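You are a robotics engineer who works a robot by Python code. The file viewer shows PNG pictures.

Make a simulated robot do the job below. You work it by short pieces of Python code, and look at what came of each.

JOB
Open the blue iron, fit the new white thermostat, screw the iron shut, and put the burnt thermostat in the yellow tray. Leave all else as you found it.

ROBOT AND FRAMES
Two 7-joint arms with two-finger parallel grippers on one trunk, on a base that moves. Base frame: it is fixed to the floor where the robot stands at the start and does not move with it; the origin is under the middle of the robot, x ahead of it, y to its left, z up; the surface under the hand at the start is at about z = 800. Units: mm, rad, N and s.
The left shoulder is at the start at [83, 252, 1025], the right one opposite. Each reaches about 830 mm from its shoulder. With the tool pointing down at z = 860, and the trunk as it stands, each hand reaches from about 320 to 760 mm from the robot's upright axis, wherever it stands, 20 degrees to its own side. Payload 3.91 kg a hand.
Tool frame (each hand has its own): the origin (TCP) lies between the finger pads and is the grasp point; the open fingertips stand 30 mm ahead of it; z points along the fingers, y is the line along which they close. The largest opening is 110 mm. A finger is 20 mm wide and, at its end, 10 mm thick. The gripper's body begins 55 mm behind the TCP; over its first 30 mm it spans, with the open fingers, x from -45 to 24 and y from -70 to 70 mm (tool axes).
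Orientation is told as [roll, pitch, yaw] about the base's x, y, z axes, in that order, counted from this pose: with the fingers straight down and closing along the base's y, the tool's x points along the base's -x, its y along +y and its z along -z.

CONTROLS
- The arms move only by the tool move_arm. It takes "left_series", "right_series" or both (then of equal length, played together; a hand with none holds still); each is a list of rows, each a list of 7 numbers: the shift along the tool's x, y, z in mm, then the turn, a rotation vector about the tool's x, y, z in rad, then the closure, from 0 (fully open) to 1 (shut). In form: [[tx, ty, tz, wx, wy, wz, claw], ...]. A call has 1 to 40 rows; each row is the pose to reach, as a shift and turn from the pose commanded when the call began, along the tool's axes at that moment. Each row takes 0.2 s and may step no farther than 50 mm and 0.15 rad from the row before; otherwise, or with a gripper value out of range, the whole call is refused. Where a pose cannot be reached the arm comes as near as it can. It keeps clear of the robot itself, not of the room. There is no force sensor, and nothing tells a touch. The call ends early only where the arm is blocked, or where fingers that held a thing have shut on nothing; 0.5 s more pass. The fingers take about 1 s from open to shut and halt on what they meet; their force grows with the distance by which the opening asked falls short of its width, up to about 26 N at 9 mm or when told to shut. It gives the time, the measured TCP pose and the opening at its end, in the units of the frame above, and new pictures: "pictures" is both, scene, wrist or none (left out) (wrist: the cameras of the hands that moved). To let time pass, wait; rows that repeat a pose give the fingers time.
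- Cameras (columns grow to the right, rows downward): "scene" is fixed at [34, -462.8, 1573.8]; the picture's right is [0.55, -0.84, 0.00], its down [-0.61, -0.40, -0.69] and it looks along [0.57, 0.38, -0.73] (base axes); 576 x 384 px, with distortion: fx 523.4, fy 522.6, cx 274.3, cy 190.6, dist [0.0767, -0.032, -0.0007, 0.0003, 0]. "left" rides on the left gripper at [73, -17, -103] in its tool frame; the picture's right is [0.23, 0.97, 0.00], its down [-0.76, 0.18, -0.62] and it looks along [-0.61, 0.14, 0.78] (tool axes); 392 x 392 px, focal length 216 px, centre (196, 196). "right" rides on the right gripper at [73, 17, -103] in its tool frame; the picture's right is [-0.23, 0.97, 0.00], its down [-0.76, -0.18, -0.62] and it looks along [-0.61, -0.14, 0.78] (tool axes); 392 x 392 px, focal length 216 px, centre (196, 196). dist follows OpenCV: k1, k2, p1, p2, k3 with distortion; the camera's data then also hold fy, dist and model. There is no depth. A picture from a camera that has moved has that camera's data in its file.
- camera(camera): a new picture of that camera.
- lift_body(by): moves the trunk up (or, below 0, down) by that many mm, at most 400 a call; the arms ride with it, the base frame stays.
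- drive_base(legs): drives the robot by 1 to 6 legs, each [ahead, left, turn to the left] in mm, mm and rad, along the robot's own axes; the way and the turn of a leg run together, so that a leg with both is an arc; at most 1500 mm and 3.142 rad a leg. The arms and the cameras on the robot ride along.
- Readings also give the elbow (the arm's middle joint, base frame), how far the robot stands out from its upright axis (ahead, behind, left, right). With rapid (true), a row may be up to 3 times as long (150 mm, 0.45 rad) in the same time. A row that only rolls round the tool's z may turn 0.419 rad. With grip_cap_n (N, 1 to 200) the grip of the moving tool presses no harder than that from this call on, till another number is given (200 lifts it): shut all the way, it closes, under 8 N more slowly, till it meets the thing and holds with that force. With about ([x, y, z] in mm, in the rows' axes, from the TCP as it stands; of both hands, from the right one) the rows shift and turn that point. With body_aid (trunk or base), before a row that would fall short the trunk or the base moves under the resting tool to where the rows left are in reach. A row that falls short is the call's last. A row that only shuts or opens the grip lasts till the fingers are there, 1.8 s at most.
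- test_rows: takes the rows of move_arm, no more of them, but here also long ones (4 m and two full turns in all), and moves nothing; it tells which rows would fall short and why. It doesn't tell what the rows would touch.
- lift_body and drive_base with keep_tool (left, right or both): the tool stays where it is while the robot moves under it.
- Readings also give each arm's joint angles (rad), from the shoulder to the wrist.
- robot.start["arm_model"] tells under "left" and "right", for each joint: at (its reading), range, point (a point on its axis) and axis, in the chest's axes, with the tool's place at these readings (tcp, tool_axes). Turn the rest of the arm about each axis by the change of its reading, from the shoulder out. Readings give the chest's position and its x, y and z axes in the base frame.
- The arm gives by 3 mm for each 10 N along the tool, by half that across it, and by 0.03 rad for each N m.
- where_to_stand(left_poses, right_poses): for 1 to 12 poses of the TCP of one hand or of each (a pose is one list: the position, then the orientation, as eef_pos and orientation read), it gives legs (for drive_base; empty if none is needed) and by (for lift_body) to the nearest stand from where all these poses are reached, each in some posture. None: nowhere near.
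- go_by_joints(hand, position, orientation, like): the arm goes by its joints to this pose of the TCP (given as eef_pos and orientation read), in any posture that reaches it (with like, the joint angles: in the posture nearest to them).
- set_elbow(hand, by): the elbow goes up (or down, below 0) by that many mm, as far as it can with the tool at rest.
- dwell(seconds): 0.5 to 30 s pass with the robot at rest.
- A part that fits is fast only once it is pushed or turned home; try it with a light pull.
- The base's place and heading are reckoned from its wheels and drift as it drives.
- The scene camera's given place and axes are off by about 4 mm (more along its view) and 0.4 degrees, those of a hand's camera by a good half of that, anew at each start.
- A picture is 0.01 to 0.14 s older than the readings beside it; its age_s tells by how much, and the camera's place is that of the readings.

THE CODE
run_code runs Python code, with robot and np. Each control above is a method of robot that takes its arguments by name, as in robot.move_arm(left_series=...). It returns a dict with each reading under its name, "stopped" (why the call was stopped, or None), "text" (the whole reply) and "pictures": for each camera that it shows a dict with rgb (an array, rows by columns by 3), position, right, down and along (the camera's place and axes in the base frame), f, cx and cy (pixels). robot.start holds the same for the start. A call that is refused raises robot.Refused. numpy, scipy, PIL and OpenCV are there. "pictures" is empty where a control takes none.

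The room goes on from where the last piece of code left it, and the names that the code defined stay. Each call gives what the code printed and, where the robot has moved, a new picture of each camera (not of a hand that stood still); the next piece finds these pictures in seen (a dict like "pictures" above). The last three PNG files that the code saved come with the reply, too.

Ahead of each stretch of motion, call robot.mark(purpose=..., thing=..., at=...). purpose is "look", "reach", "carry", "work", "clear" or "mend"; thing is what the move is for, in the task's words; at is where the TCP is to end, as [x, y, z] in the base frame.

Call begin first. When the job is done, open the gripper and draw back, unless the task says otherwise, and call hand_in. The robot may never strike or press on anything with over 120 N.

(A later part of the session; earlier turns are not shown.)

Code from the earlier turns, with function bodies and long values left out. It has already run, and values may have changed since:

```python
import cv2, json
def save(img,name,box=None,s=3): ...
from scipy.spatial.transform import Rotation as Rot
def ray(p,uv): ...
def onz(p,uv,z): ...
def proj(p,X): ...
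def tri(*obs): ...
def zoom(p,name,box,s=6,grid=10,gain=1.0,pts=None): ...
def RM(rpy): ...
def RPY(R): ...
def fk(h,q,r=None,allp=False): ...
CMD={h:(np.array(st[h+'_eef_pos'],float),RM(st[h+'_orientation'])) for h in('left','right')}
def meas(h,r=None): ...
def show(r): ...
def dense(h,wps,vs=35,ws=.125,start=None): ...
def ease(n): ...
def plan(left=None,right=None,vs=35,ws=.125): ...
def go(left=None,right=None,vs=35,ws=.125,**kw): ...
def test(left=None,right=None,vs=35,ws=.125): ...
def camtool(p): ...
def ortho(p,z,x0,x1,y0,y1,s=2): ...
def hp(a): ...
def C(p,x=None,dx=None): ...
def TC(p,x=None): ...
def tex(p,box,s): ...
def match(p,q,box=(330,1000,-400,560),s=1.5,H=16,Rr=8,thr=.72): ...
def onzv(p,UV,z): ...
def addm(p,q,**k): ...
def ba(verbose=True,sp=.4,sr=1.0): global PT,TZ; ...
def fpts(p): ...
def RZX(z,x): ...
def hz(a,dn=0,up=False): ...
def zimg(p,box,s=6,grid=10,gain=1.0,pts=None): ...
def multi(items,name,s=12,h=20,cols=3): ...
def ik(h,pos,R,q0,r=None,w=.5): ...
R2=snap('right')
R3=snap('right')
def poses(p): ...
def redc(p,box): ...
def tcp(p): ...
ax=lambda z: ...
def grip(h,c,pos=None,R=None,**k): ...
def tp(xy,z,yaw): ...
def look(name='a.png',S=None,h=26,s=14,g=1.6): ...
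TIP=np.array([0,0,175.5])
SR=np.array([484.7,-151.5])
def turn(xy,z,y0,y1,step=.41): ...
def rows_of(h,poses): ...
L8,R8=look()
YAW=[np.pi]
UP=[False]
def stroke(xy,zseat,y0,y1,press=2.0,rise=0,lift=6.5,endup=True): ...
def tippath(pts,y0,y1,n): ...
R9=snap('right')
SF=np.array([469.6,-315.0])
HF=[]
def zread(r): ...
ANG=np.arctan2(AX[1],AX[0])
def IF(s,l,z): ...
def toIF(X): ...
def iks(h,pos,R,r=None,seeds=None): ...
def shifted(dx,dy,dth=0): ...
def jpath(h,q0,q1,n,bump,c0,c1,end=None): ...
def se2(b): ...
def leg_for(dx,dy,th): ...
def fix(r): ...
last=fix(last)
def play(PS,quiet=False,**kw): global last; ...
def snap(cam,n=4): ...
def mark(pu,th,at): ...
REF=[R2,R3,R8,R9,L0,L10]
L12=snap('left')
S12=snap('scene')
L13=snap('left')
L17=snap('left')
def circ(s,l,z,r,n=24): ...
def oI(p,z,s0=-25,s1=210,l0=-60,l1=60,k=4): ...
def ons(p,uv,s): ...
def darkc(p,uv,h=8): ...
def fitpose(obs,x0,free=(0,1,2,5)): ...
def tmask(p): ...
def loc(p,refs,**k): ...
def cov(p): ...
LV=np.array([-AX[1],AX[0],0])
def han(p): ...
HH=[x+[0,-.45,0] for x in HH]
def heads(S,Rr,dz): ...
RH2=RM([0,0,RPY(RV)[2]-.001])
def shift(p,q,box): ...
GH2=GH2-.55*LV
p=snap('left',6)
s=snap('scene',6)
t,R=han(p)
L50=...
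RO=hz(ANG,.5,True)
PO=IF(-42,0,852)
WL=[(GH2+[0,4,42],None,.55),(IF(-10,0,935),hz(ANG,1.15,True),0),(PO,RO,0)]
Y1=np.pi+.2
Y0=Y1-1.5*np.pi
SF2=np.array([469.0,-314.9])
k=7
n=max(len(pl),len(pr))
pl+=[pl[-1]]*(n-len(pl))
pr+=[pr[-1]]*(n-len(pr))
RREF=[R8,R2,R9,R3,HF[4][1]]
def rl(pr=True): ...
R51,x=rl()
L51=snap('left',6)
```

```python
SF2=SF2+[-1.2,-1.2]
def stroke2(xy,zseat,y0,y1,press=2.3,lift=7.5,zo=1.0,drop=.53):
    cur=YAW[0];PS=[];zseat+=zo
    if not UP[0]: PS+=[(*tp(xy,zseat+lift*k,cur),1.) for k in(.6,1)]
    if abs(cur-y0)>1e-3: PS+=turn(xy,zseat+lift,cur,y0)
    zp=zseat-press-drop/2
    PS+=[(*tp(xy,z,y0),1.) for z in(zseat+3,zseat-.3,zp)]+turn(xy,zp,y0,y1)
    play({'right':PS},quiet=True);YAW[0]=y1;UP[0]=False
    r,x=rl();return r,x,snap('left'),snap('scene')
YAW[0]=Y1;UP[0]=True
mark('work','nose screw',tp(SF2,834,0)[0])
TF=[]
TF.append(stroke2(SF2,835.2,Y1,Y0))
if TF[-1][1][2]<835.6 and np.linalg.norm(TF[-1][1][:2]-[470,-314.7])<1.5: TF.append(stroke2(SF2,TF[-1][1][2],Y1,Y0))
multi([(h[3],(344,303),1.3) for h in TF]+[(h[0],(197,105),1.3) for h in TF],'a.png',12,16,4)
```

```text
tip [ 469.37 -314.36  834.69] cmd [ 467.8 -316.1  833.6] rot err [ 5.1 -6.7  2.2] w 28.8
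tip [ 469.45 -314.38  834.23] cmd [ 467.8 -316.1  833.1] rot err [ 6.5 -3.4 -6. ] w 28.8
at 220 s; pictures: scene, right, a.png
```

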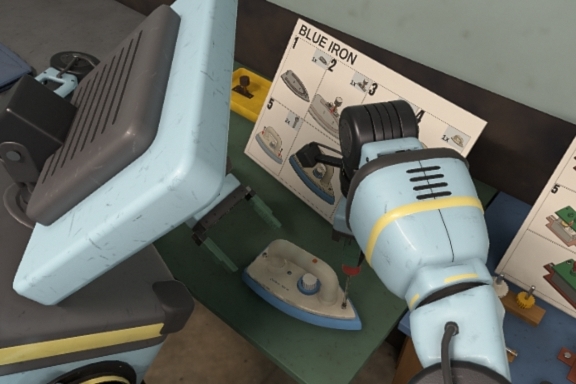

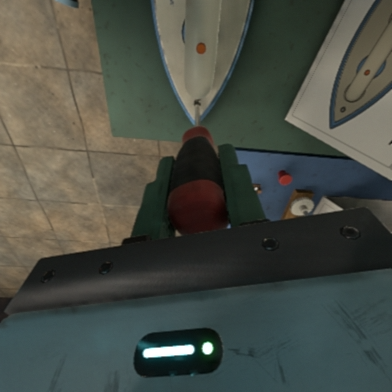

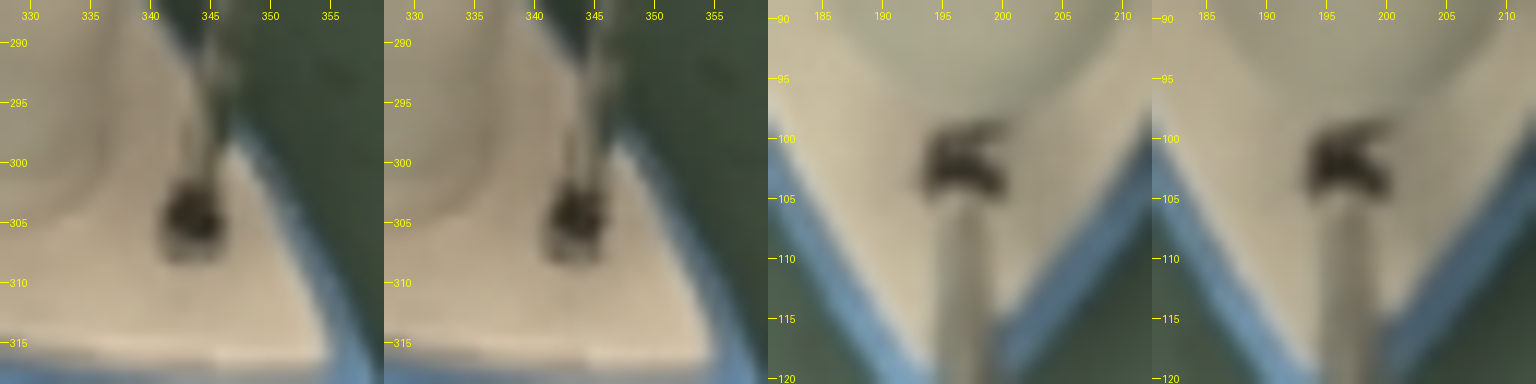

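```python
for i in range(2): TF.append(stroke2(SF2,TF[-1][1][2],Y1,Y0))
loc(L51,REF+[L17]);XR=onz(C(L51),(198.3,139.6),838.2);print('rear head',XR,toIF(XR))
oI(L51,838.2,-13,13,-13,13,25).save('b.png')
YR1=np.pi+.25;YR0=YR1-1.5*np.pi
SR2=np.array([484.9,-152.0])+(SF2-[469.8,-314.6])
z=TF[-1][1][2]+1
PS=[(*tp(SF2,z+k,Y0),1.) for k in(3,8)]+tippath([[*SF2,z+8],[495,-313,853],[512,-275,860],[518,-195,860],[506,-156,855],[*SR2,844]],Y0,YR1,16)
print(robot.test_rows(right_series=rows_of('right',PS))['text'])
t,R=CMD['left'];print('left cam',toIF(t+R@[73,-17,-103]))
```

```text
tip [ 469.09 -314.3   833.64] cmd [ 467.8 -316.1  832.7] rot err [ 4.6 -5.4 -6.9] w 28.8
tip [ 469.17 -314.3   833.09] cmd [ 467.8 -316.1  832.1] rot err [ 3.8 -5.5 -5.6] w 28.8
loc n 89 med 0.06 dx [-0.6  1.8  0.5 -1.9  2.6  1.6]
rear head [ 485.397134   -152.93687245  838.2       ] [  0.9   0.7 838.2]
every row is in reach
left cam [-97.4  17.  965.4]
at 233 s; pictures: scene, b.png
```

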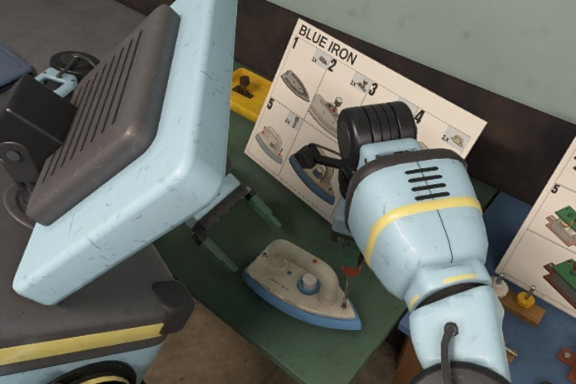

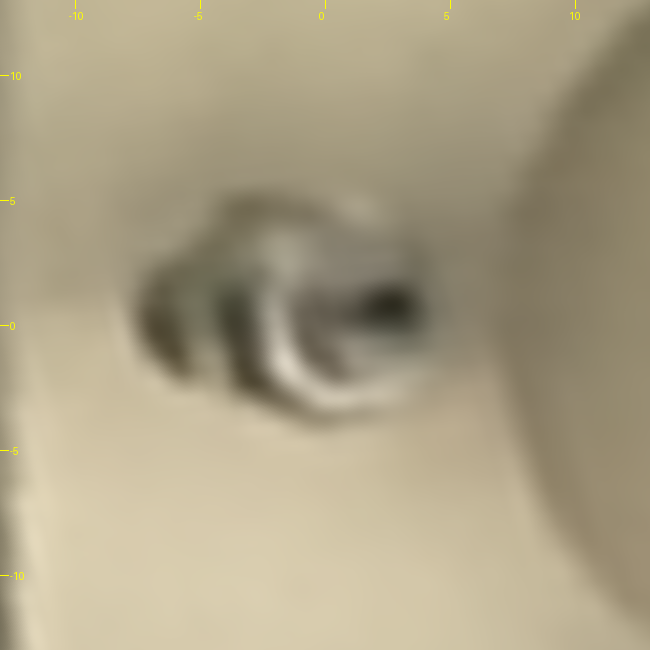

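```python
YR1=np.pi;YR0=YR1-1.5*np.pi
SR2=np.array([485.3,-152.4])+(SF2-[469.6,-314.6])
PS=[(*tp(SF2,z+k,Y0),1.) for k in(3,8)]+tippath([[*SF2,z+8],[495,-313,853],[512,-275,860],[518,-195,860],[506,-156,855],[*SR2,845]],Y0,YR1,16)
print(robot.test_rows(right_series=rows_of('right',PS+turn(SR2,834,YR1,YR0)))['text'])
mark('carry','screwdriver',PS[-1][0])
play({'right':PS},rapid=True);YAW[0]=YR1;UP[0]=True
R52,x=rl();L52=snap('left',6);loc(L52,REF+[L51])
multi([(R52,(197,105),1.5),(L52,(198,133),1.4,proj(C(L52),[x,XR]))],'a.png',14,22)
```

```text
every row is in reach
t 237.0 stopped None
  left [490.5, -110.2, 851.7] [-0.002, 1.064, 1.479] w 110.0 err [ 1.9 -0.  -0.3] [ 0.007 -0.002  0.001] q [1.831, 0.932, -1.518, 2.4, -2.232, 0.546, 0.419]
  right [483.4, -154.6, 1021.2] [-0.003, 0.004, -3.139] w 28.8 err [-0.1 -0.7  0.7] [ 0.003 -0.004  0.003] q [2.51, 0.239, -1.386, 1.745, 1.946, -1.758, -1.984]
tip [ 485.41 -153.88  844.89] cmd [ 483.5 -153.9  845. ] rot err [ 3.6 -2.9  2.2] w 28.8
loc n 115 med 0.06 dx [-0.1  1.5  1.  -1.3  2.3 -0.6]
at 237 s; pictures: scene, right, a.png
```

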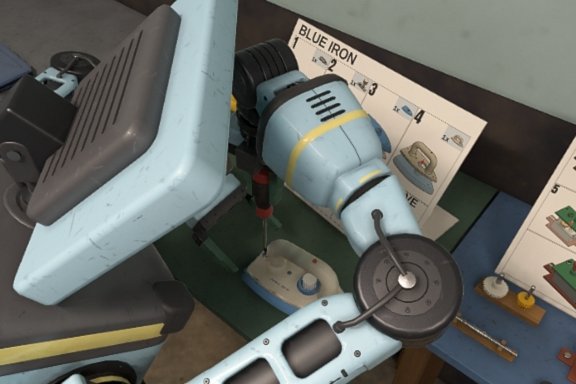

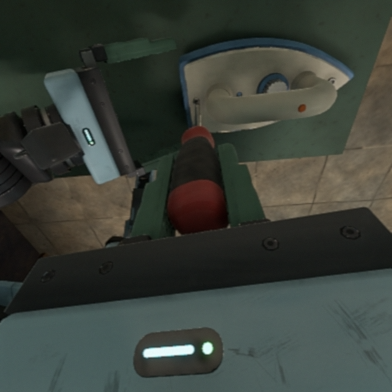

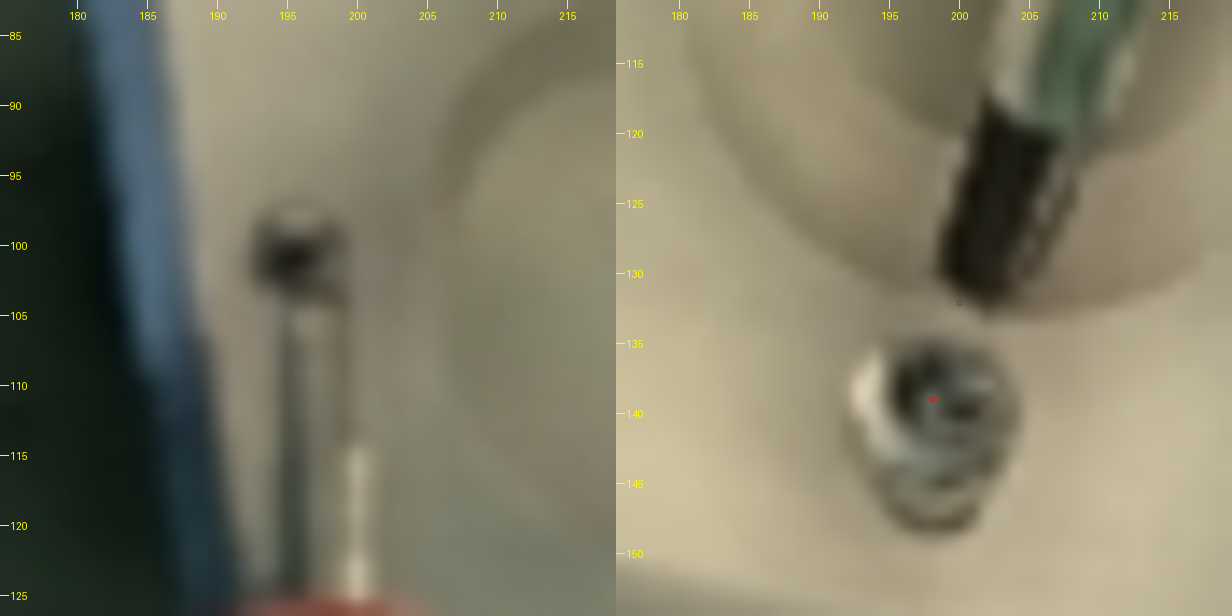

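```python
SR2=SR2+[.3,1.1]
mark('work','heel screw',tp(SR2,834,0)[0])
TR=[stroke2(SR2,835.2,YR1,YR0,zo=.4)]
for i in range(3):
    if TR[-1][1][2]>835.1-.35*i or np.linalg.norm(TR[-1][1][:2]-[485,-152.2])>1.6: break
    TR.append(stroke2(SR2,TR[-1][1][2],YR1,YR0,zo=.4))
multi([(h[2],(198,140),1.4) for h in TR],'a.png',12,16,4)
```

```text
tip [ 484.74 -152.6   834.91] cmd [ 483.8 -152.8  833. ] rot err [ 5.  -3.8 -2.3] w 28.8
tip [ 484.95 -152.42  834.54] cmd [ 483.8 -152.8  832.7] rot err [ 2.  -0.4 -6. ] w 28.8
tip [ 484.95 -152.59  833.56] cmd [ 483.8 -152.8  832.4] rot err [ 4.7  0.4 -7.5] w 28.8
tip [ 484.91 -152.41  833.26] cmd [ 483.8 -152.8  831.4] rot err [ 2.4  2.4 -7.5] w 28.8
at 261 s; pictures: scene, right, a.png
```

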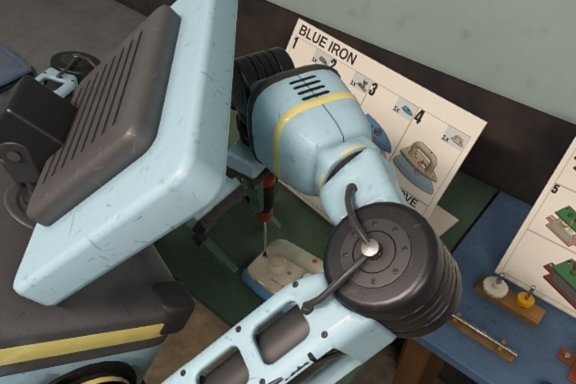

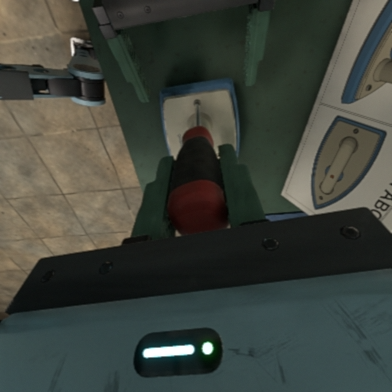

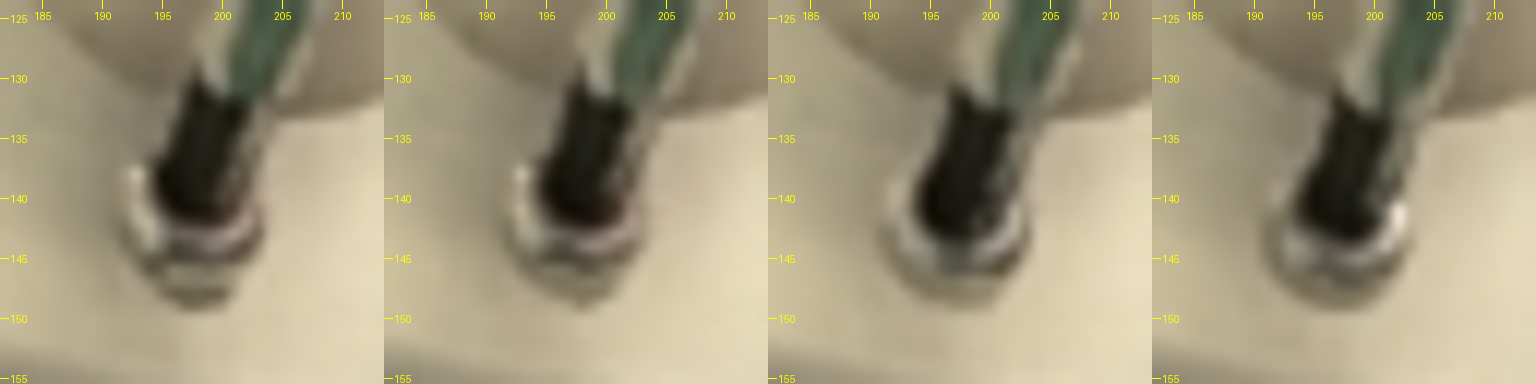

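```python
p=snap('left');t,R=loc(p,REF+[L51]);off=t-CMD['left'][0];print(off)
PHO=IF(-20,-.3,829)-off
mark('reach',"iron's heel",PHO)
go(left=[(PHO,RO,0)],vs=14)
p=snap('left');t,R=loc(p,REF+[L51]);print(toIF(t),toIF(t+R[:,2]*30),RPY(R))
zoom(p,'a.png',(60,60,330,250),5,20,gain=1.3)
r=snap('right');zoom(r,'b.png',(100,0,300,160),6,20,gain=1.8)
```

```text
loc n 109 med 0.06 dx [ 0.   1.4  1.  -1.7  2.1 -0.5]
[ 1.7151782   1.91537445 -0.19986567]
t 261.9 stopped None
  left [485.9, -133.4, 830.0] [0.0, 1.063, 1.48] w 110.0 err [1.3 0.6 0.8] [ 0.008 -0.001  0.   ] q [1.752, 0.84, -1.504, 2.339, -2.335, 0.571, 0.454]
  right [485.6, -153.2, 1008.4] [-0.002, 0.003, -1.579] w 28.8 err [ 1.8 -0.4  1.5] [ 0.003  0.002 -0.008] q [2.744, 0.244, -1.684, 1.756, 2.126, -1.508, 2.627]
loc n 94 med 0.06 dx [ 0.2  1.8  0.2 -0.2  0.6  1.8]
[-20.1  -0.9 829. ] [  6.1  -0.9 814.4] [0.00172307 1.06243484 1.4801521 ]
at 262 s; pictures: scene, left, a.png, b.png
```

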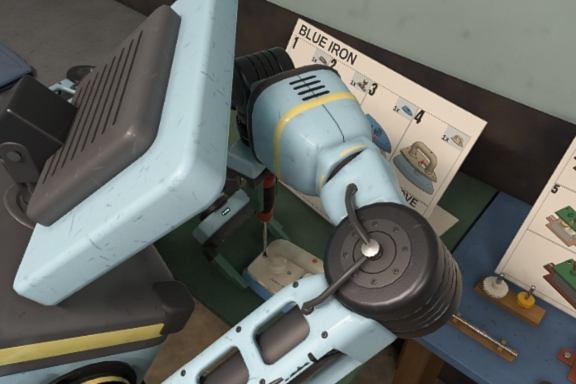

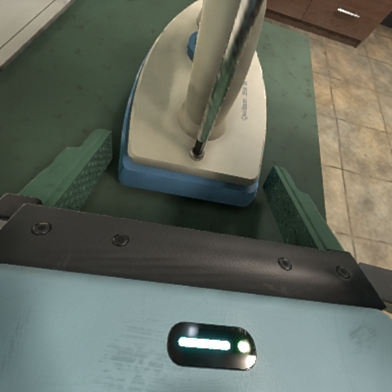

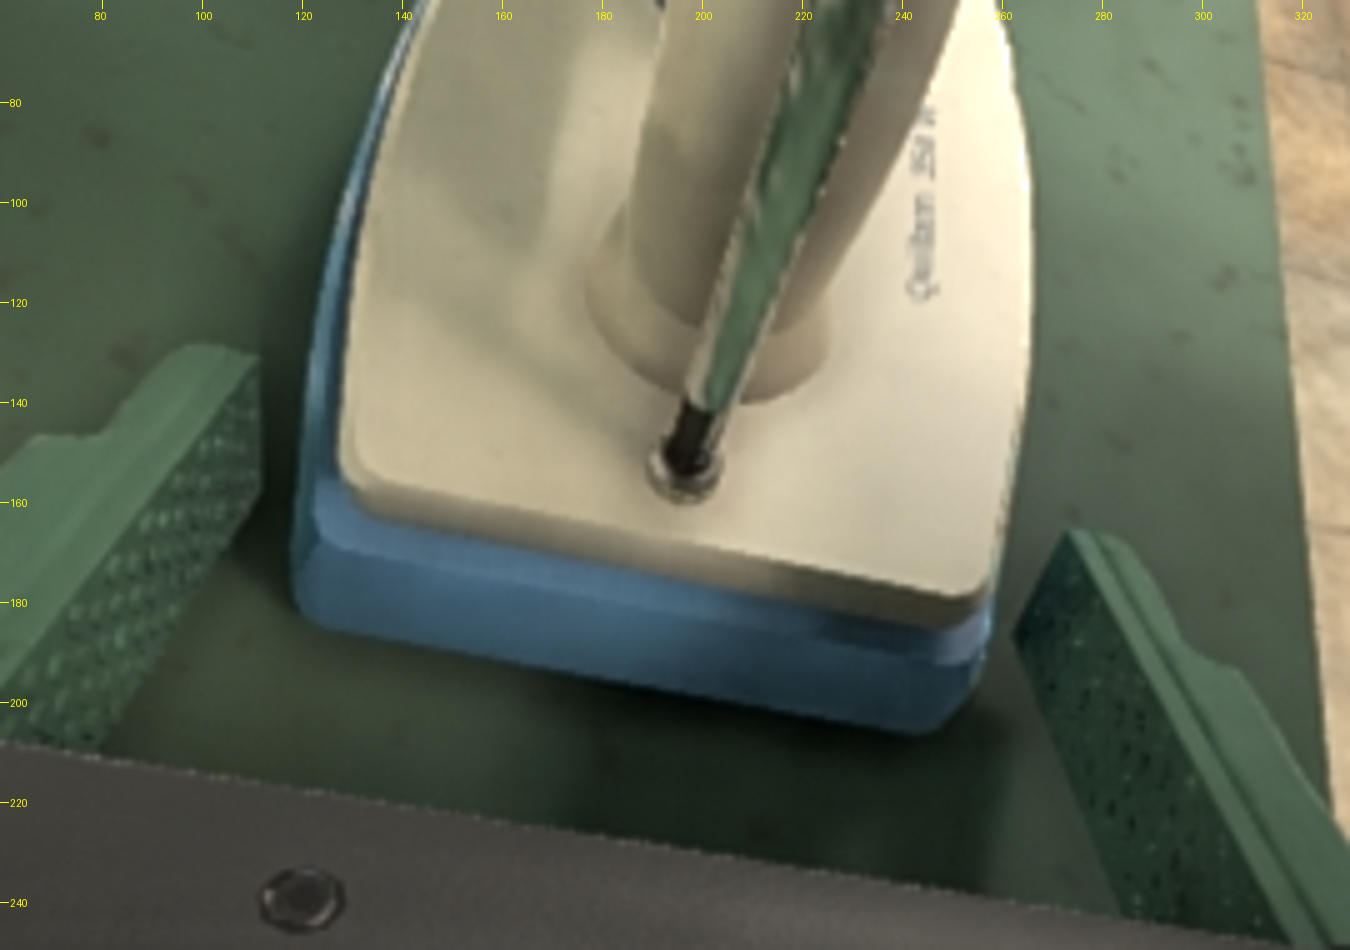

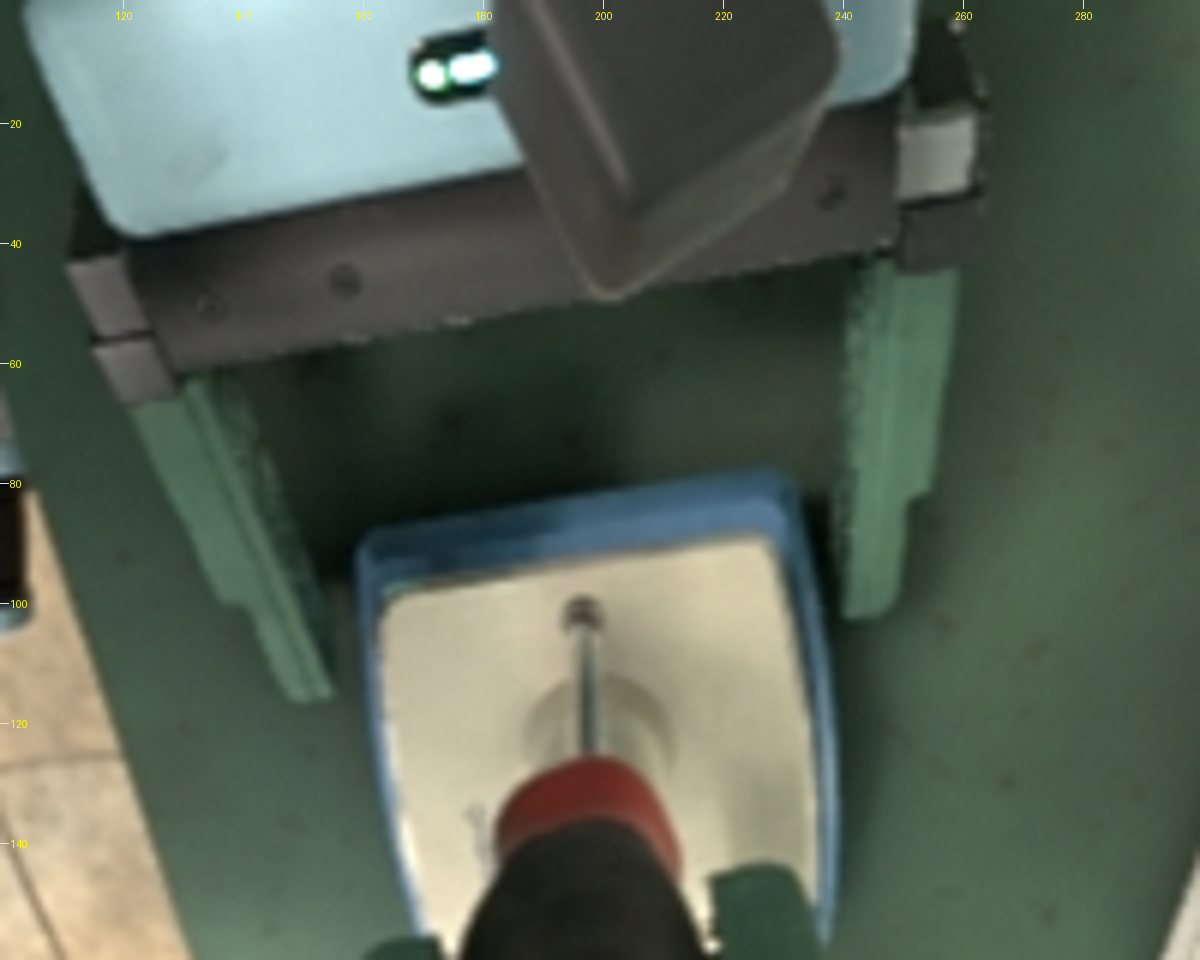

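```python
PHO=PHO+.6*LV
mark('work',"iron's heel",PHO)
play({'left':[(PHO,RO,.35)]},grip_cap_n=14)
mark('work','heel screw',tp(SR2,832,0)[0])
TR.append(stroke2(SR2,833.25,YR1,YR0,zo=.2))
TR.append(stroke2(SR2,832.75,YR1,YR1-2.4,zo=0,press=2.8,drop=.3));show(last)
multi([(h[2],(196,150),1.4) for h in TR[-2:]],'a.png',16,18,4)
```

```text
t 262.9 stopped None
  left [487.2, -131.4, 829.6] [-0.002, 1.063, 1.48] w 98.2 err [2.  2.6 0.4] [ 0.008 -0.002  0.002] q [1.754, 0.841, -1.504, 2.337, -2.332, 0.567, 0.45]
  right [485.6, -153.2, 1008.4] [-0.002, 0.003, -1.579] w 28.8 err [ 1.8 -0.4  1.5] [ 0.003  0.002 -0.008] q [2.744, 0.244, -1.684, 1.756, 2.126, -1.508, 2.627]
tip [ 484.93 -152.83  832.  ] cmd [ 483.8 -152.8  830.9] rot err [ 0.6  0.5 -3.2] w 28.8
tip [ 485.44 -152.74  831.68] cmd [ 483.8 -152.8  829.8] rot err [ 3.3 -2.2  4.8] w 28.8
t 274.9 stopped None
  left [486.8, -131.2, 829.5] [-0.002, 1.065, 1.477] w 98.2 err [1.6 2.8 0.3] [ 0.006 -0.001 -0.001] q [1.756, 0.841, -1.503, 2.34, -2.332, 0.571, 0.452]
  right [486.5, -153.4, 1008.2] [0.002, -0.001, 0.748] w 28.8 err [ 2.7 -0.6  2.9] [0.002 0.001 0.006] q [2.683, 0.25, -1.613, 1.756, 2.075, -1.564, 0.337]
at 275 s; pictures: scene, right, left, a.png
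```

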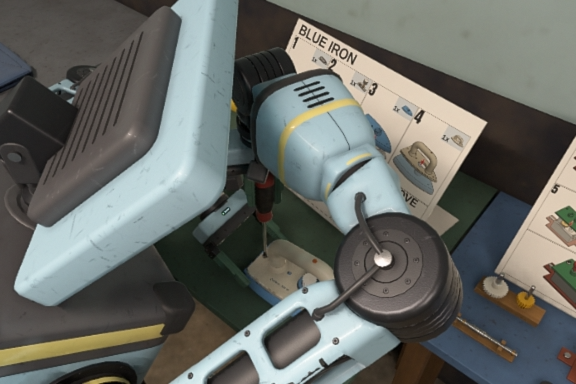

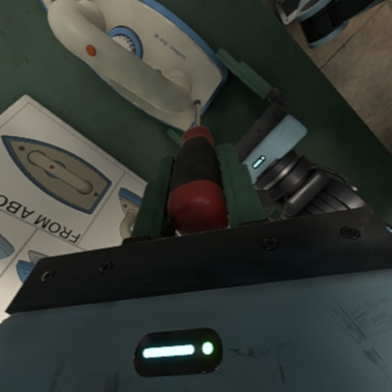

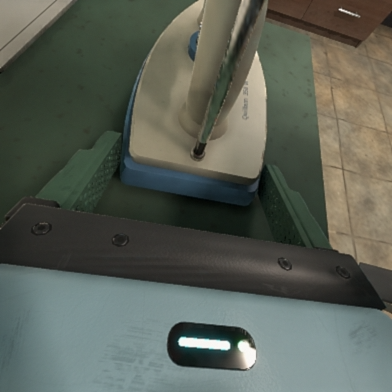

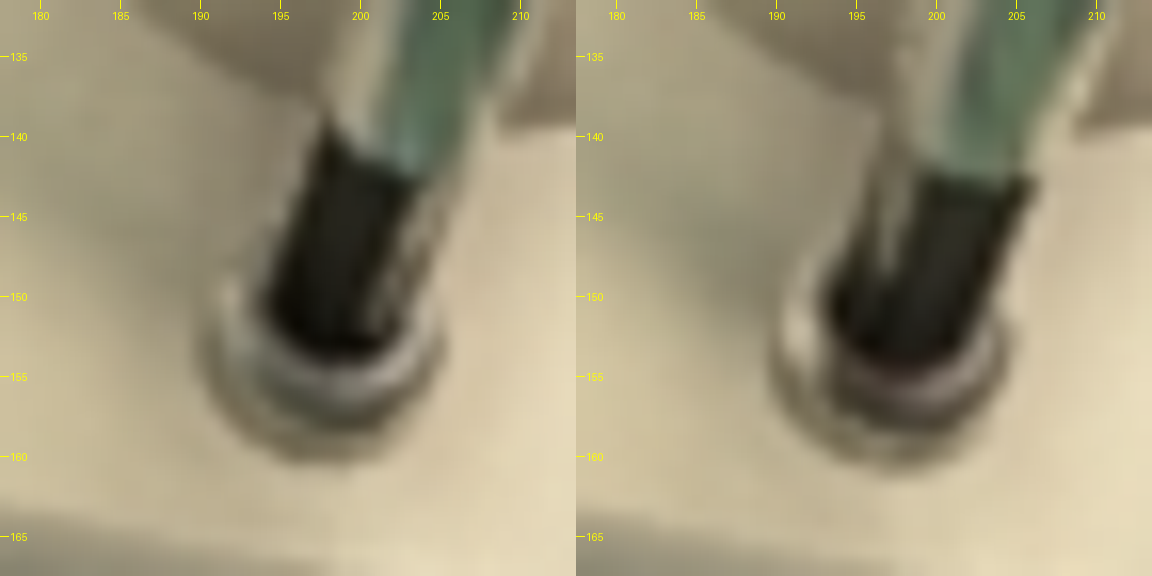

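```python
def gshift(p,q,box,m=6):
    a=np.asarray(p['rgb'],np.float32).mean(2);b=np.asarray(q['rgb'],np.float32).mean(2)
    f=lambda x:np.log(x+8)-cv2.GaussianBlur(np.log(x+8),(0,0),4)
    a=cv2.resize(f(a)[box[1]:box[3],box[0]:box[2]],None,fx=8,fy=8,interpolation=cv2.INTER_CUBIC);b=cv2.resize(f(b)[box[1]-m:box[3]+m,box[0]-m:box[2]+m],None,fx=8,fy=8,interpolation=cv2.INTER_CUBIC)
    c=cv2.matchTemplate(b,a,cv2.TM_CCOEFF_NORMED);i=np.unravel_index(c.argmax(),c.shape);return np.array([i[1]/8-m,i[0]/8-m])
def state(ref):
    r,x=rl(False);l=snap('left',3);s=snap('scene',3)
    ye=Rot.from_matrix(fk('right',last['right_joint angles'])[1]@CMD['right'][1].T).as_rotvec()[2]
    yr=Rot.from_matrix(meas('right')[1]@CMD['right'][1].T).as_rotvec()[2]
    nose=gshift(ref[2],l,(150,8,200,70));tab=gshift(ref[2],l,(20,20,90,70));d=nose-tab
    print('yaw %.2f'%YAW[0],'tip',x.round(2),'lag fk %.1f read %.1f'%(ye*1000,yr*1000),'w',last['right_width'],last['left_width'],'nose',nose,'table',tab,'cap',np.round(np.array(redc(r,(160,170,235,235)))-redc(ref[0],(160,170,235,235)),1))
    return (r,x,l,s),abs(d[0]),last['right_width'],yr
def nudge(xy,a):
    z=(CMD['right'][0]+CMD['right'][1]@TIP)[2]-.11*a;YAW[0]-=a;play({'right':[(*tp(xy,z,YAW[0]),1.)]},quiet=True)
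ref=TR[-1];N=[]
for i in range(7):
    nudge(SR2,.3);h,d,w,yr=state(ref);N.append(h)
    if d>1.2 or w>29.3 or yr>.014 or h[1][2]>ref[1][2]+.6: break
multi([(h[2],(197,150),1.4) for h in [ref]+N[-3:]],'a.png',12,16,4)
```

```text
yaw 0.44 tip [ 484.97 -152.91  832.03] lag fk 7.1 read 4.4 w 28.8 98.2 nose [0. 0.] table [ 0.125 -0.125] cap [-0.5 -0.7]
yaw 0.14 tip [ 484.9  -152.64  832.1 ] lag fk 9.0 read 9.4 w 28.8 98.2 nose [0. 0.] table [-0.25  -0.125] cap [-2.7 -0.2]
yaw -0.16 tip [ 484.94 -152.5   832.19] lag fk 10.6 read 6.4 w 28.8 98.2 nose [0. 0.] table [-0.5  0. ] cap [-3.4  0.1]
yaw -0.46 tip [ 485.03 -152.44  832.37] lag fk 13.7 read 16.4 w 28.8 98.2 nose [ 0.    -0.125] table [-0.625  0.   ] cap [-4.2 -4.8]
at 277 s; pictures: scene, right, a.png
```

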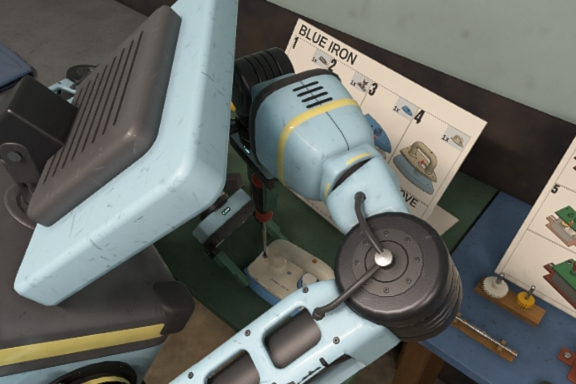

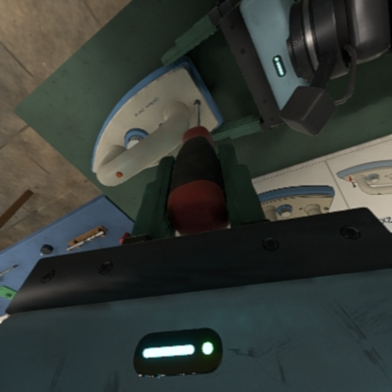

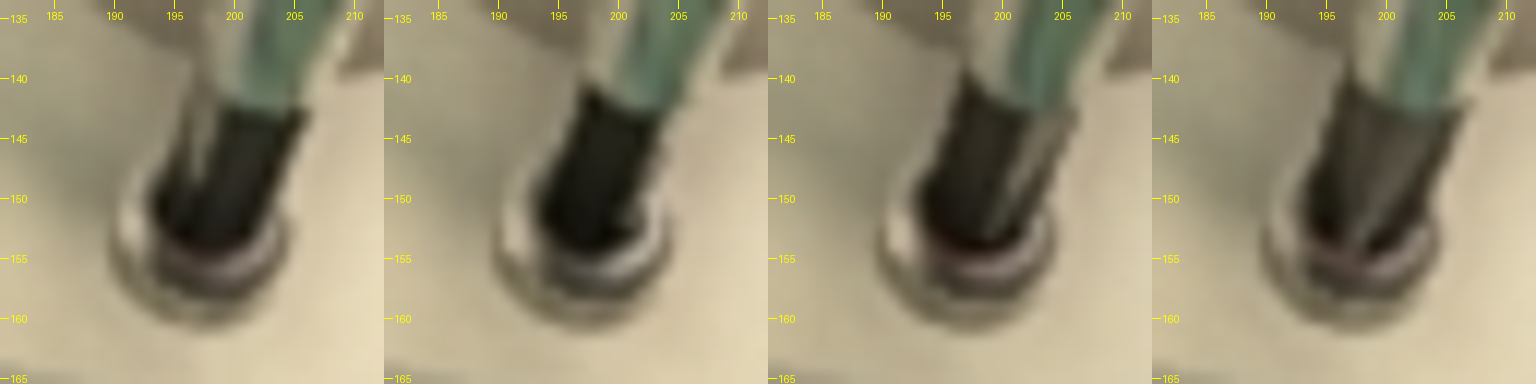

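```python
nudge(SR2,.25);h,d,w,yr=state(ref);N.append(h)
print([round(1000*Rot.from_matrix(fk('right',a[0]['r']['right_joint angles'],a[0]['r'])[1]@a[0]['cmd']['right'][1].T).as_rotvec()[2],1) for a in TF+TR+N])
print([round(1000*Rot.from_matrix(tcp(a[0])[1]@a[0]['cmd']['right'][1].T).as_rotvec()[2],1) for a in TF+TR+N])
print([round(fk('right',a[0]['r']['right_joint angles'],a[0]['r'])[0][2]-175.5,1) for a in TR+N])
multi([(h[2],(197,150),1.4) for h in [ref]+N[-3:]]+[(h[0],(197,195),2.5) for h in []],'a.png',12,16,4)
multi([(h[0],(197,185),2.5) for h in [TR[0],ref,N[-1]]],'b.png',4,60,4)
```

```text
yaw -0.71 tip [ 485.   -152.3   832.16] lag fk 14.7 read 14.4 w 28.8 98.2 nose [ 0.    -0.125] table [-0.875  0.   ] cap [-4.3 -7.9]
[np.float64(0.4), np.float64(-7.1), np.float64(-7.8), np.float64(-4.4), np.float64(-2.2), np.float64(-7.4), np.float64(-8.9), np.float64(-7.7), np.float64(-2.1), np.float64(3.0), np.float64(7.1), np.float64(9.0), np.float64(10.6), np.float64(13.7), np.float64(14.7)]
[np.float64(2.2), np.float64(-6.0), np.float64(-6.9), np.float64(-5.6), np.float64(-2.3), np.float64(-6.0), np.float64(-7.5), np.float64(-7.5), np.float64(-3.2), np.float64(4.8), np.float64(8.0), np.float64(9.1), np.float64(9.1), np.float64(15.9), np.float64(15.6)]
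[np.float64(837.6), np.float64(837.2), np.float64(835.6), np.float64(835.5), np.float64(834.6), np.float64(834.2), np.float64(833.8), np.float64(833.8), np.float64(834.2), np.float64(834.3), np.float64(834.2)]
at 278 s; pictures: scene, right, a.png, b.png
```

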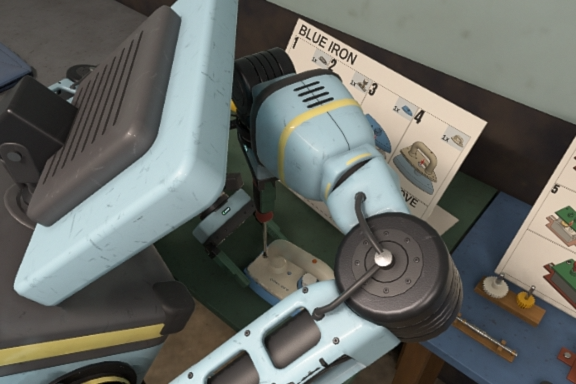

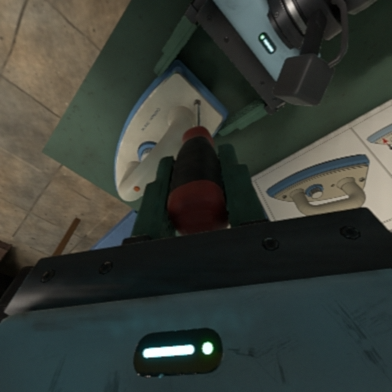

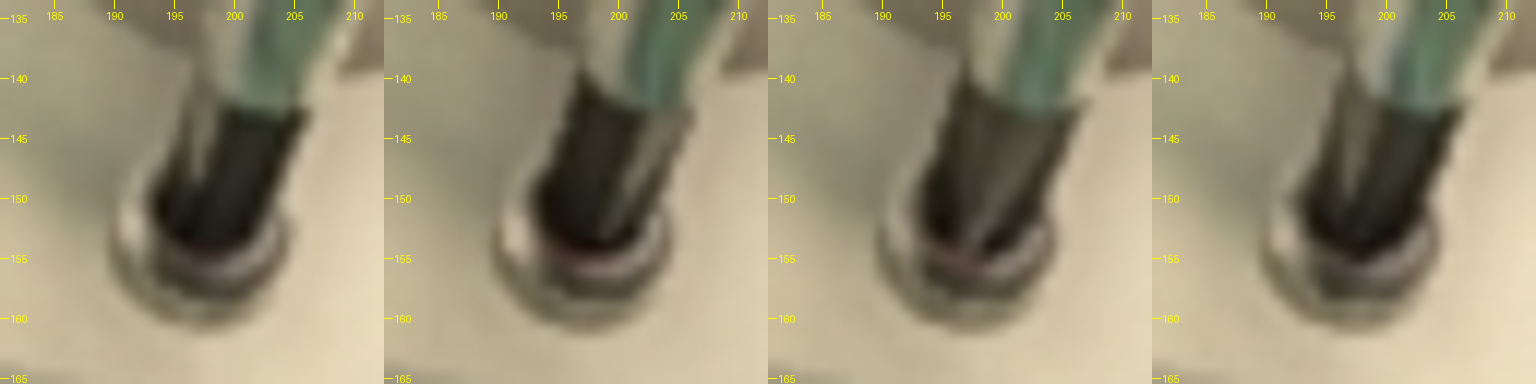

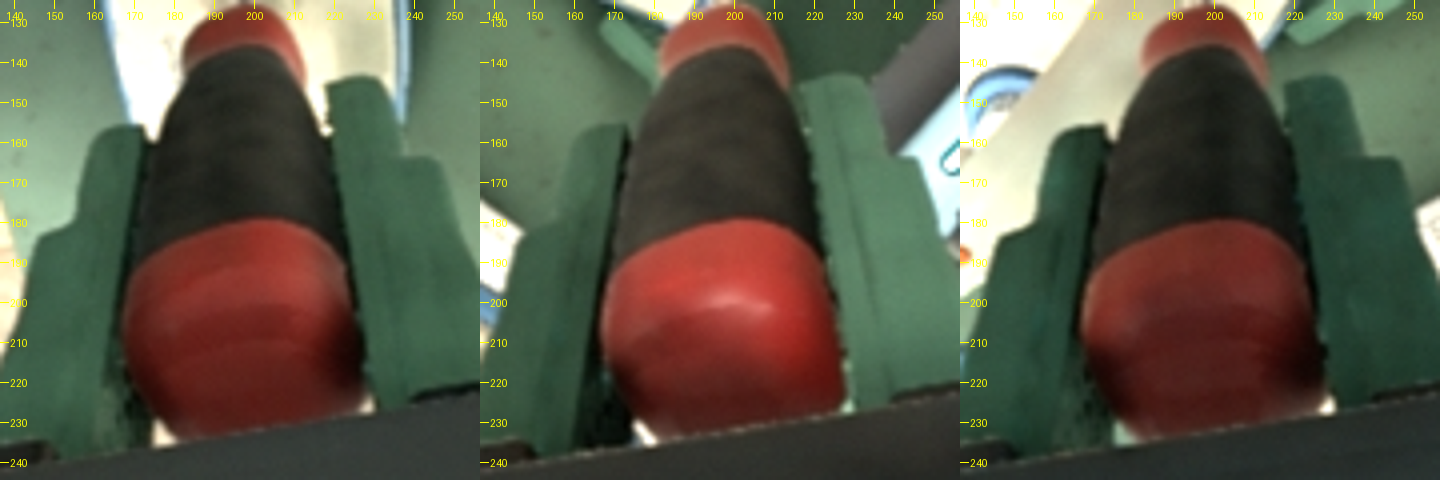

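```python
for i in range(2):
    nudge(SR2,.35);h,d,w,yr=state(ref);N.append(h)
    if d>2.5 or w>29.3 or yr>.024 or h[1][2]>833: break
print([round(float(1000*Rot.from_matrix(tcp(a[0])[1]@a[0]['cmd']['right'][1].T).as_rotvec()[2]),1) for a in N])
print([round(float(fk('right',a[0]['r']['right_joint angles'],a[0]['r'])[0][2]-175.5),1) for a in N])
multi([(h[2],(197,150),1.4) for h in [ref]+N],'a.png',12,16,4)
```

```text
yaw -1.06 tip [ 484.76 -152.33  831.63] lag fk 13.6 read 11.4 w 28.8 98.2 nose [0. 0.] table [-1.125  0.   ] cap [-0.3 -8.3]
Traceback (most recent call last):
  File "code86", line 8, in state
    r,x=rl(False);l=snap('left',3);s=snap('scene',3)
        ~~^^^^^^^
  File "code79", line 11, in rl
    r=snap('right',4);t,R=loc(r,RREF,pr=False);x=t+R@TIP
                          ~~~^^^^^^^^^^^^^^^^^
  File "code65", line 4, in loc
    loc1(p,refs,**{**k,'pr':False,'Rr':14});return loc1(p,refs,**k)
    ~~~~^^^^^^^^^^^^^^^^^^^^^^^^^^^^^^^^^^^
  File "code34", line 4, in loc
    X=np.vstack([onzv(C(q),m[:,0],TZ) for q,m in ms]);U=np.vstack([m[:,1] for q,m in ms])
ValueError: need at least one array to concatenate
at 279 s; pictures: scene, right
```

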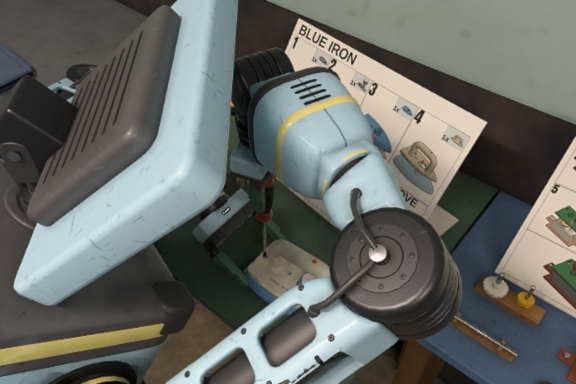

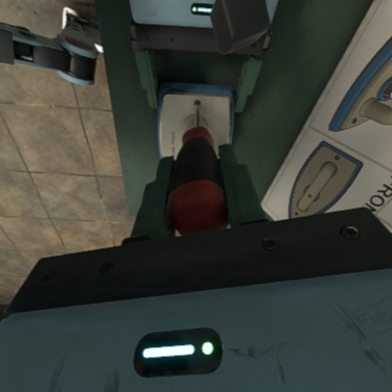

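```python
show(last);l=snap('left',6);r=snap('right',12)
print('lag',Rot.from_matrix(fk('right',last['right_joint angles'])[1]@CMD['right'][1].T).as_rotvec()[2],poses(r)[1],gshift(ref[2],l,(20,20,90,70)))
try: t,R=loc(r,RREF+[TR[3][0],N[-1][0]],thr=.6);print(t+R@TIP)
except Exception as e: print(e)
print([round(float(fk('right',a['r']['right_joint angles'],a['r'])[0][2]-175.5),1) for a in [n[0] for n in N]+[r]],[n[0]['r']['right_eef_pos'][2] for n in TR+N],last['right_eef_pos'])
multi([(h,(197,150),1.4) for h in [ref[2]]+[n[2] for n in N]+[l]],'a.png',12,16,4)
```

```text
t 279.5 stopped None
  left [487.0, -131.2, 829.4] [-0.003, 1.063, 1.467] w 98.2 err [1.8 2.8 0.2] [ 0.008 -0.002 -0.01 ] q [1.765, 0.841, -1.513, 2.335, -2.314, 0.559, 0.435]
  right [485.1, -151.3, 1008.0] [0.002, -0.001, -1.391] w 28.8 err [1.3 1.5 2.9] [-0.001 -0.002  0.017] q [2.707, 0.246, -1.641, 1.761, 2.091, -1.539, 2.466]
lag 0.018013518117575872 [ 0.3  0.1  3.1 -0.1 -2.  16.5] [-1.875  0.25 ]
loc n 64 med 0.15 dx [ 0.8 -1.8  0.4 -0.9 -0.1 -1.1]
[ 485.13272487 -151.77996576  831.34946441]
[833.8, 833.8, 834.2, 834.3, 834.2, 834.4, 834.1] [1009.8, 1009.1, 1008.8, 1008.4, 1008.5, 1008.2, 1008.2, 1009.0, 1009.0, 1008.7, 1007.9, 1007.9] [485.1, -151.3, 1008.0]
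at 279 s; pictures: a.png
```

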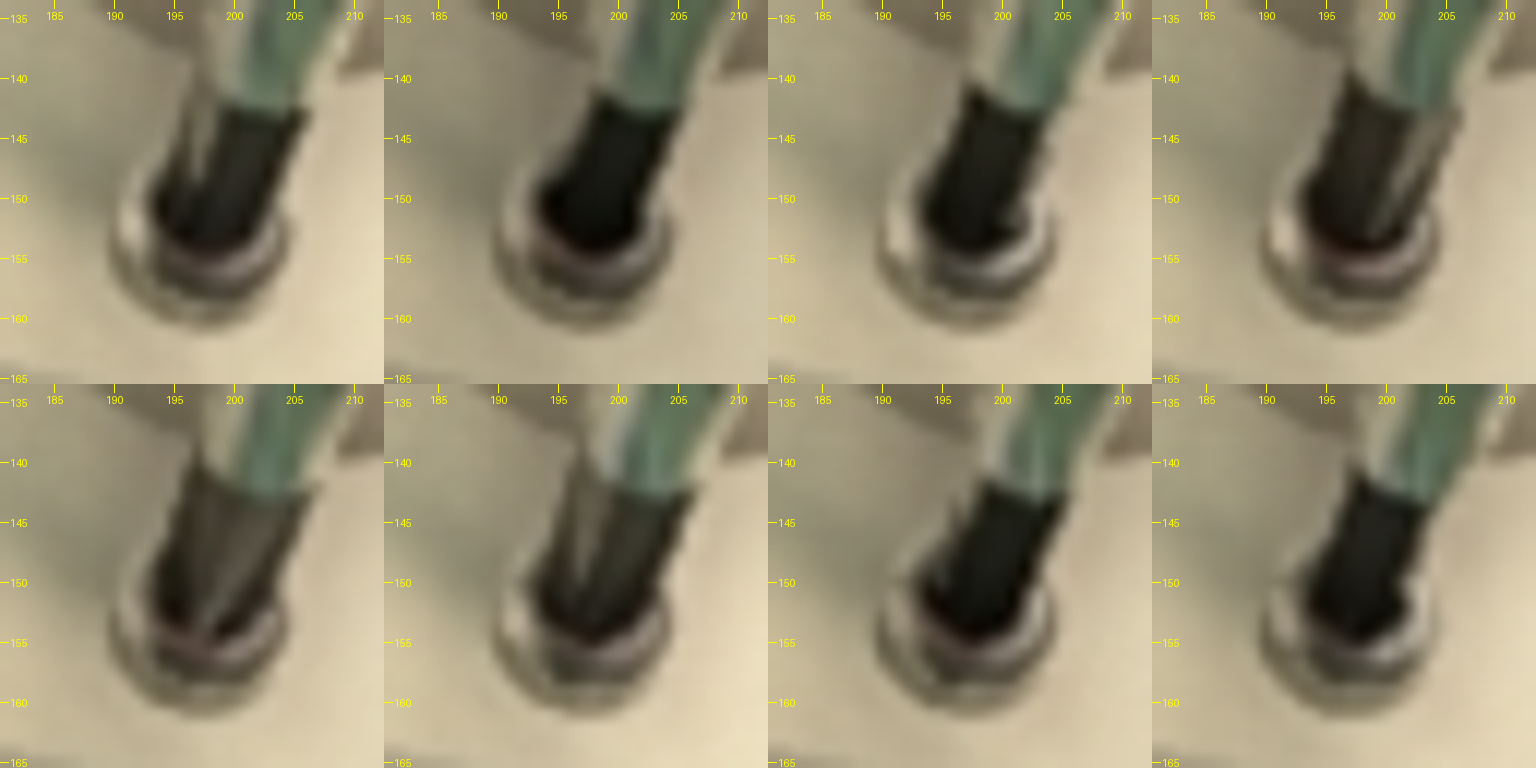

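```python
RREF+= [TF[0][0],TF[2][0],R51]
def rl(pr=True):
    r=snap('right',8);t,R=loc(r,RREF,pr=False,thr=.65);x=t+R@TIP
    ye=Rot.from_matrix(R@CMD['right'][1].T).as_rotvec()
    if pr: print('tip',x.round(2),'cmd',(CMD['right'][0]+CMD['right'][1]@TIP).round(1),'rot err',(ye*1000).round(1),'w',last['right_width'])
    return r,x
y=YAW[0]+.04
PS=[(*tp(SR2,z,y),1.) for z in(831.5,836,841)]+tippath([[*SR2,841],[506,-156,855],[518,-195,860],[512,-275,860],[495,-313,853],[*SF2,843]],y,Y1,16)
mark('carry','screwdriver',PS[-1][0])
play({'right':PS},rapid=True);YAW[0]=Y1;UP[0]=True
R53,x=rl();L53=snap('left',8)
multi([(R53,(197,105),1.3),(L53,(197,150),1.4)],'a.png',14,22)
```

```text
t 283.7 stopped None
  left [486.8, -131.0, 829.5] [-0.004, 1.063, 1.473] w 97.8 err [1.6 3.  0.3] [ 0.008 -0.003 -0.003] q [1.759, 0.841, -1.506, 2.34, -2.325, 0.567, 0.445]
  right [468.6, -315.8, 1018.4] [-0.002, 0.003, -2.944] w 28.8 err [ 0.8  0.3 -0.1] [ 0.003 -0.003 -0.002] q [2.478, 0.639, -1.396, 1.827, 1.911, -1.841, -2.494]
tip [ 469.24 -315.28  841.22] cmd [ 467.8 -316.1  843. ] rot err [ 3.7 -1.7 -5.3] w 28.8
at 284 s; pictures: scene, right, a.png
```

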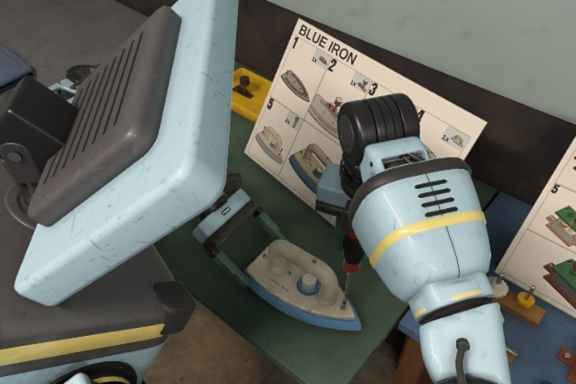

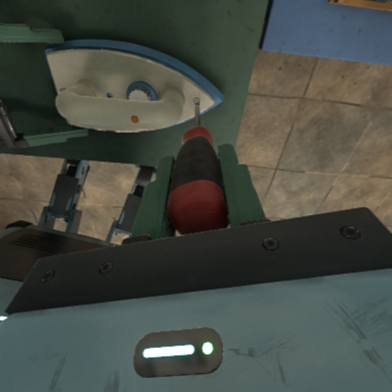

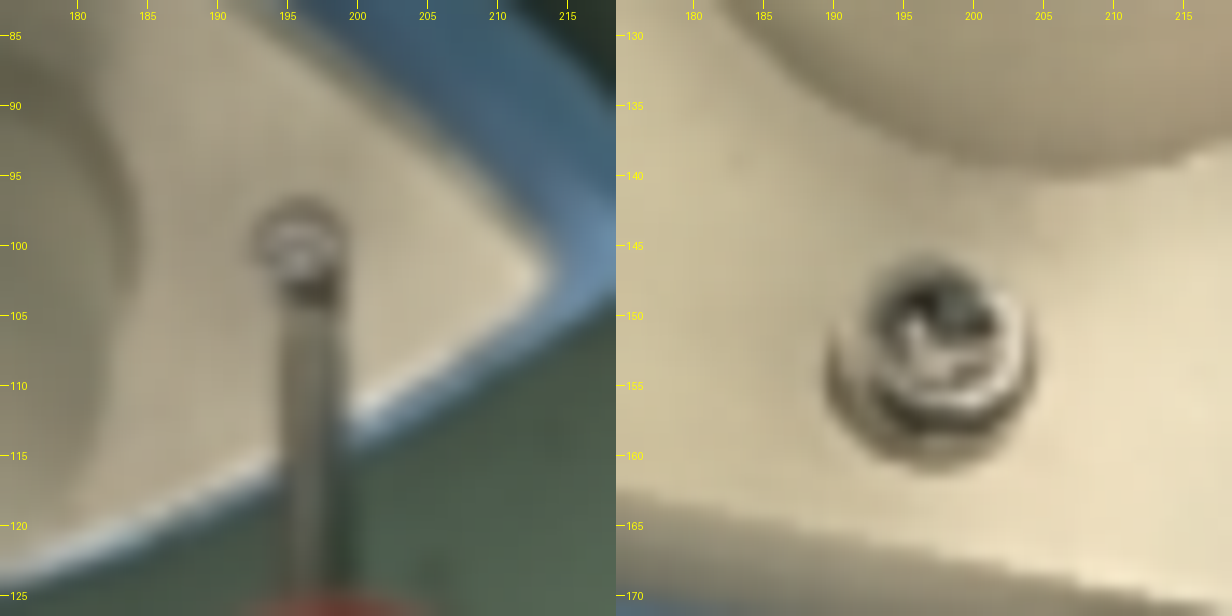

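```python
SF2=SF2+[.6,.5]
mark('work','nose screw',tp(SF2,832,0)[0])
TF.append(stroke2(SF2,833.0,Y1,Y0,press=2.6))
def lag(): return round(1000*float(Rot.from_matrix(fk('right',last['right_joint angles'])[1]@CMD['right'][1].T).as_rotvec()[2]),1),round(1000*float(Rot.from_matrix(meas('left')[1]@CMD['left'][1].T).as_rotvec()[2]),1)
print(lag())
if lag()[0]<9 and TF[-1][1][2]<832.95:
    TF.append(stroke2(SF2,832.4,Y1,Y1-2.5,press=3.3,drop=.3));print(lag());show(last)
multi([(h[3],(344,303),1.3) for h in TF[-2:]]+[(h[0],(197,105),1.3) for h in TF[-2:]],'a.png',12,16,4)
```

```text
tip [ 468.11 -313.78  832.37] cmd [ 468.4 -315.6  831.1] rot err [ 5.  -1.1 -0.1] w 28.8
(-1.8, -3.0)
tip [ 468.12 -315.04  832.1 ] cmd [ 468.4 -315.6  830. ] rot err [ 3.2  4.9 11.8] w 28.8
(9.3, -3.0)
t 293.1 stopped None
  left [486.1, -131.9, 830.8] [-0.004, 1.063, 1.473] w 97.8 err [0.9 2.1 1.6] [ 0.008 -0.003 -0.003] q [1.756, 0.84, -1.508, 2.339, -2.328, 0.567, 0.447]
  right [470.4, -315.8, 1007.7] [0.007, 0.002, 0.848] w 28.8 err [ 2.  -0.2  2.2] [0.003 0.007 0.006] q [2.679, 0.644, -1.688, 1.834, 2.018, -1.653, -0.079]
at 293 s; pictures: scene, right, a.png
```

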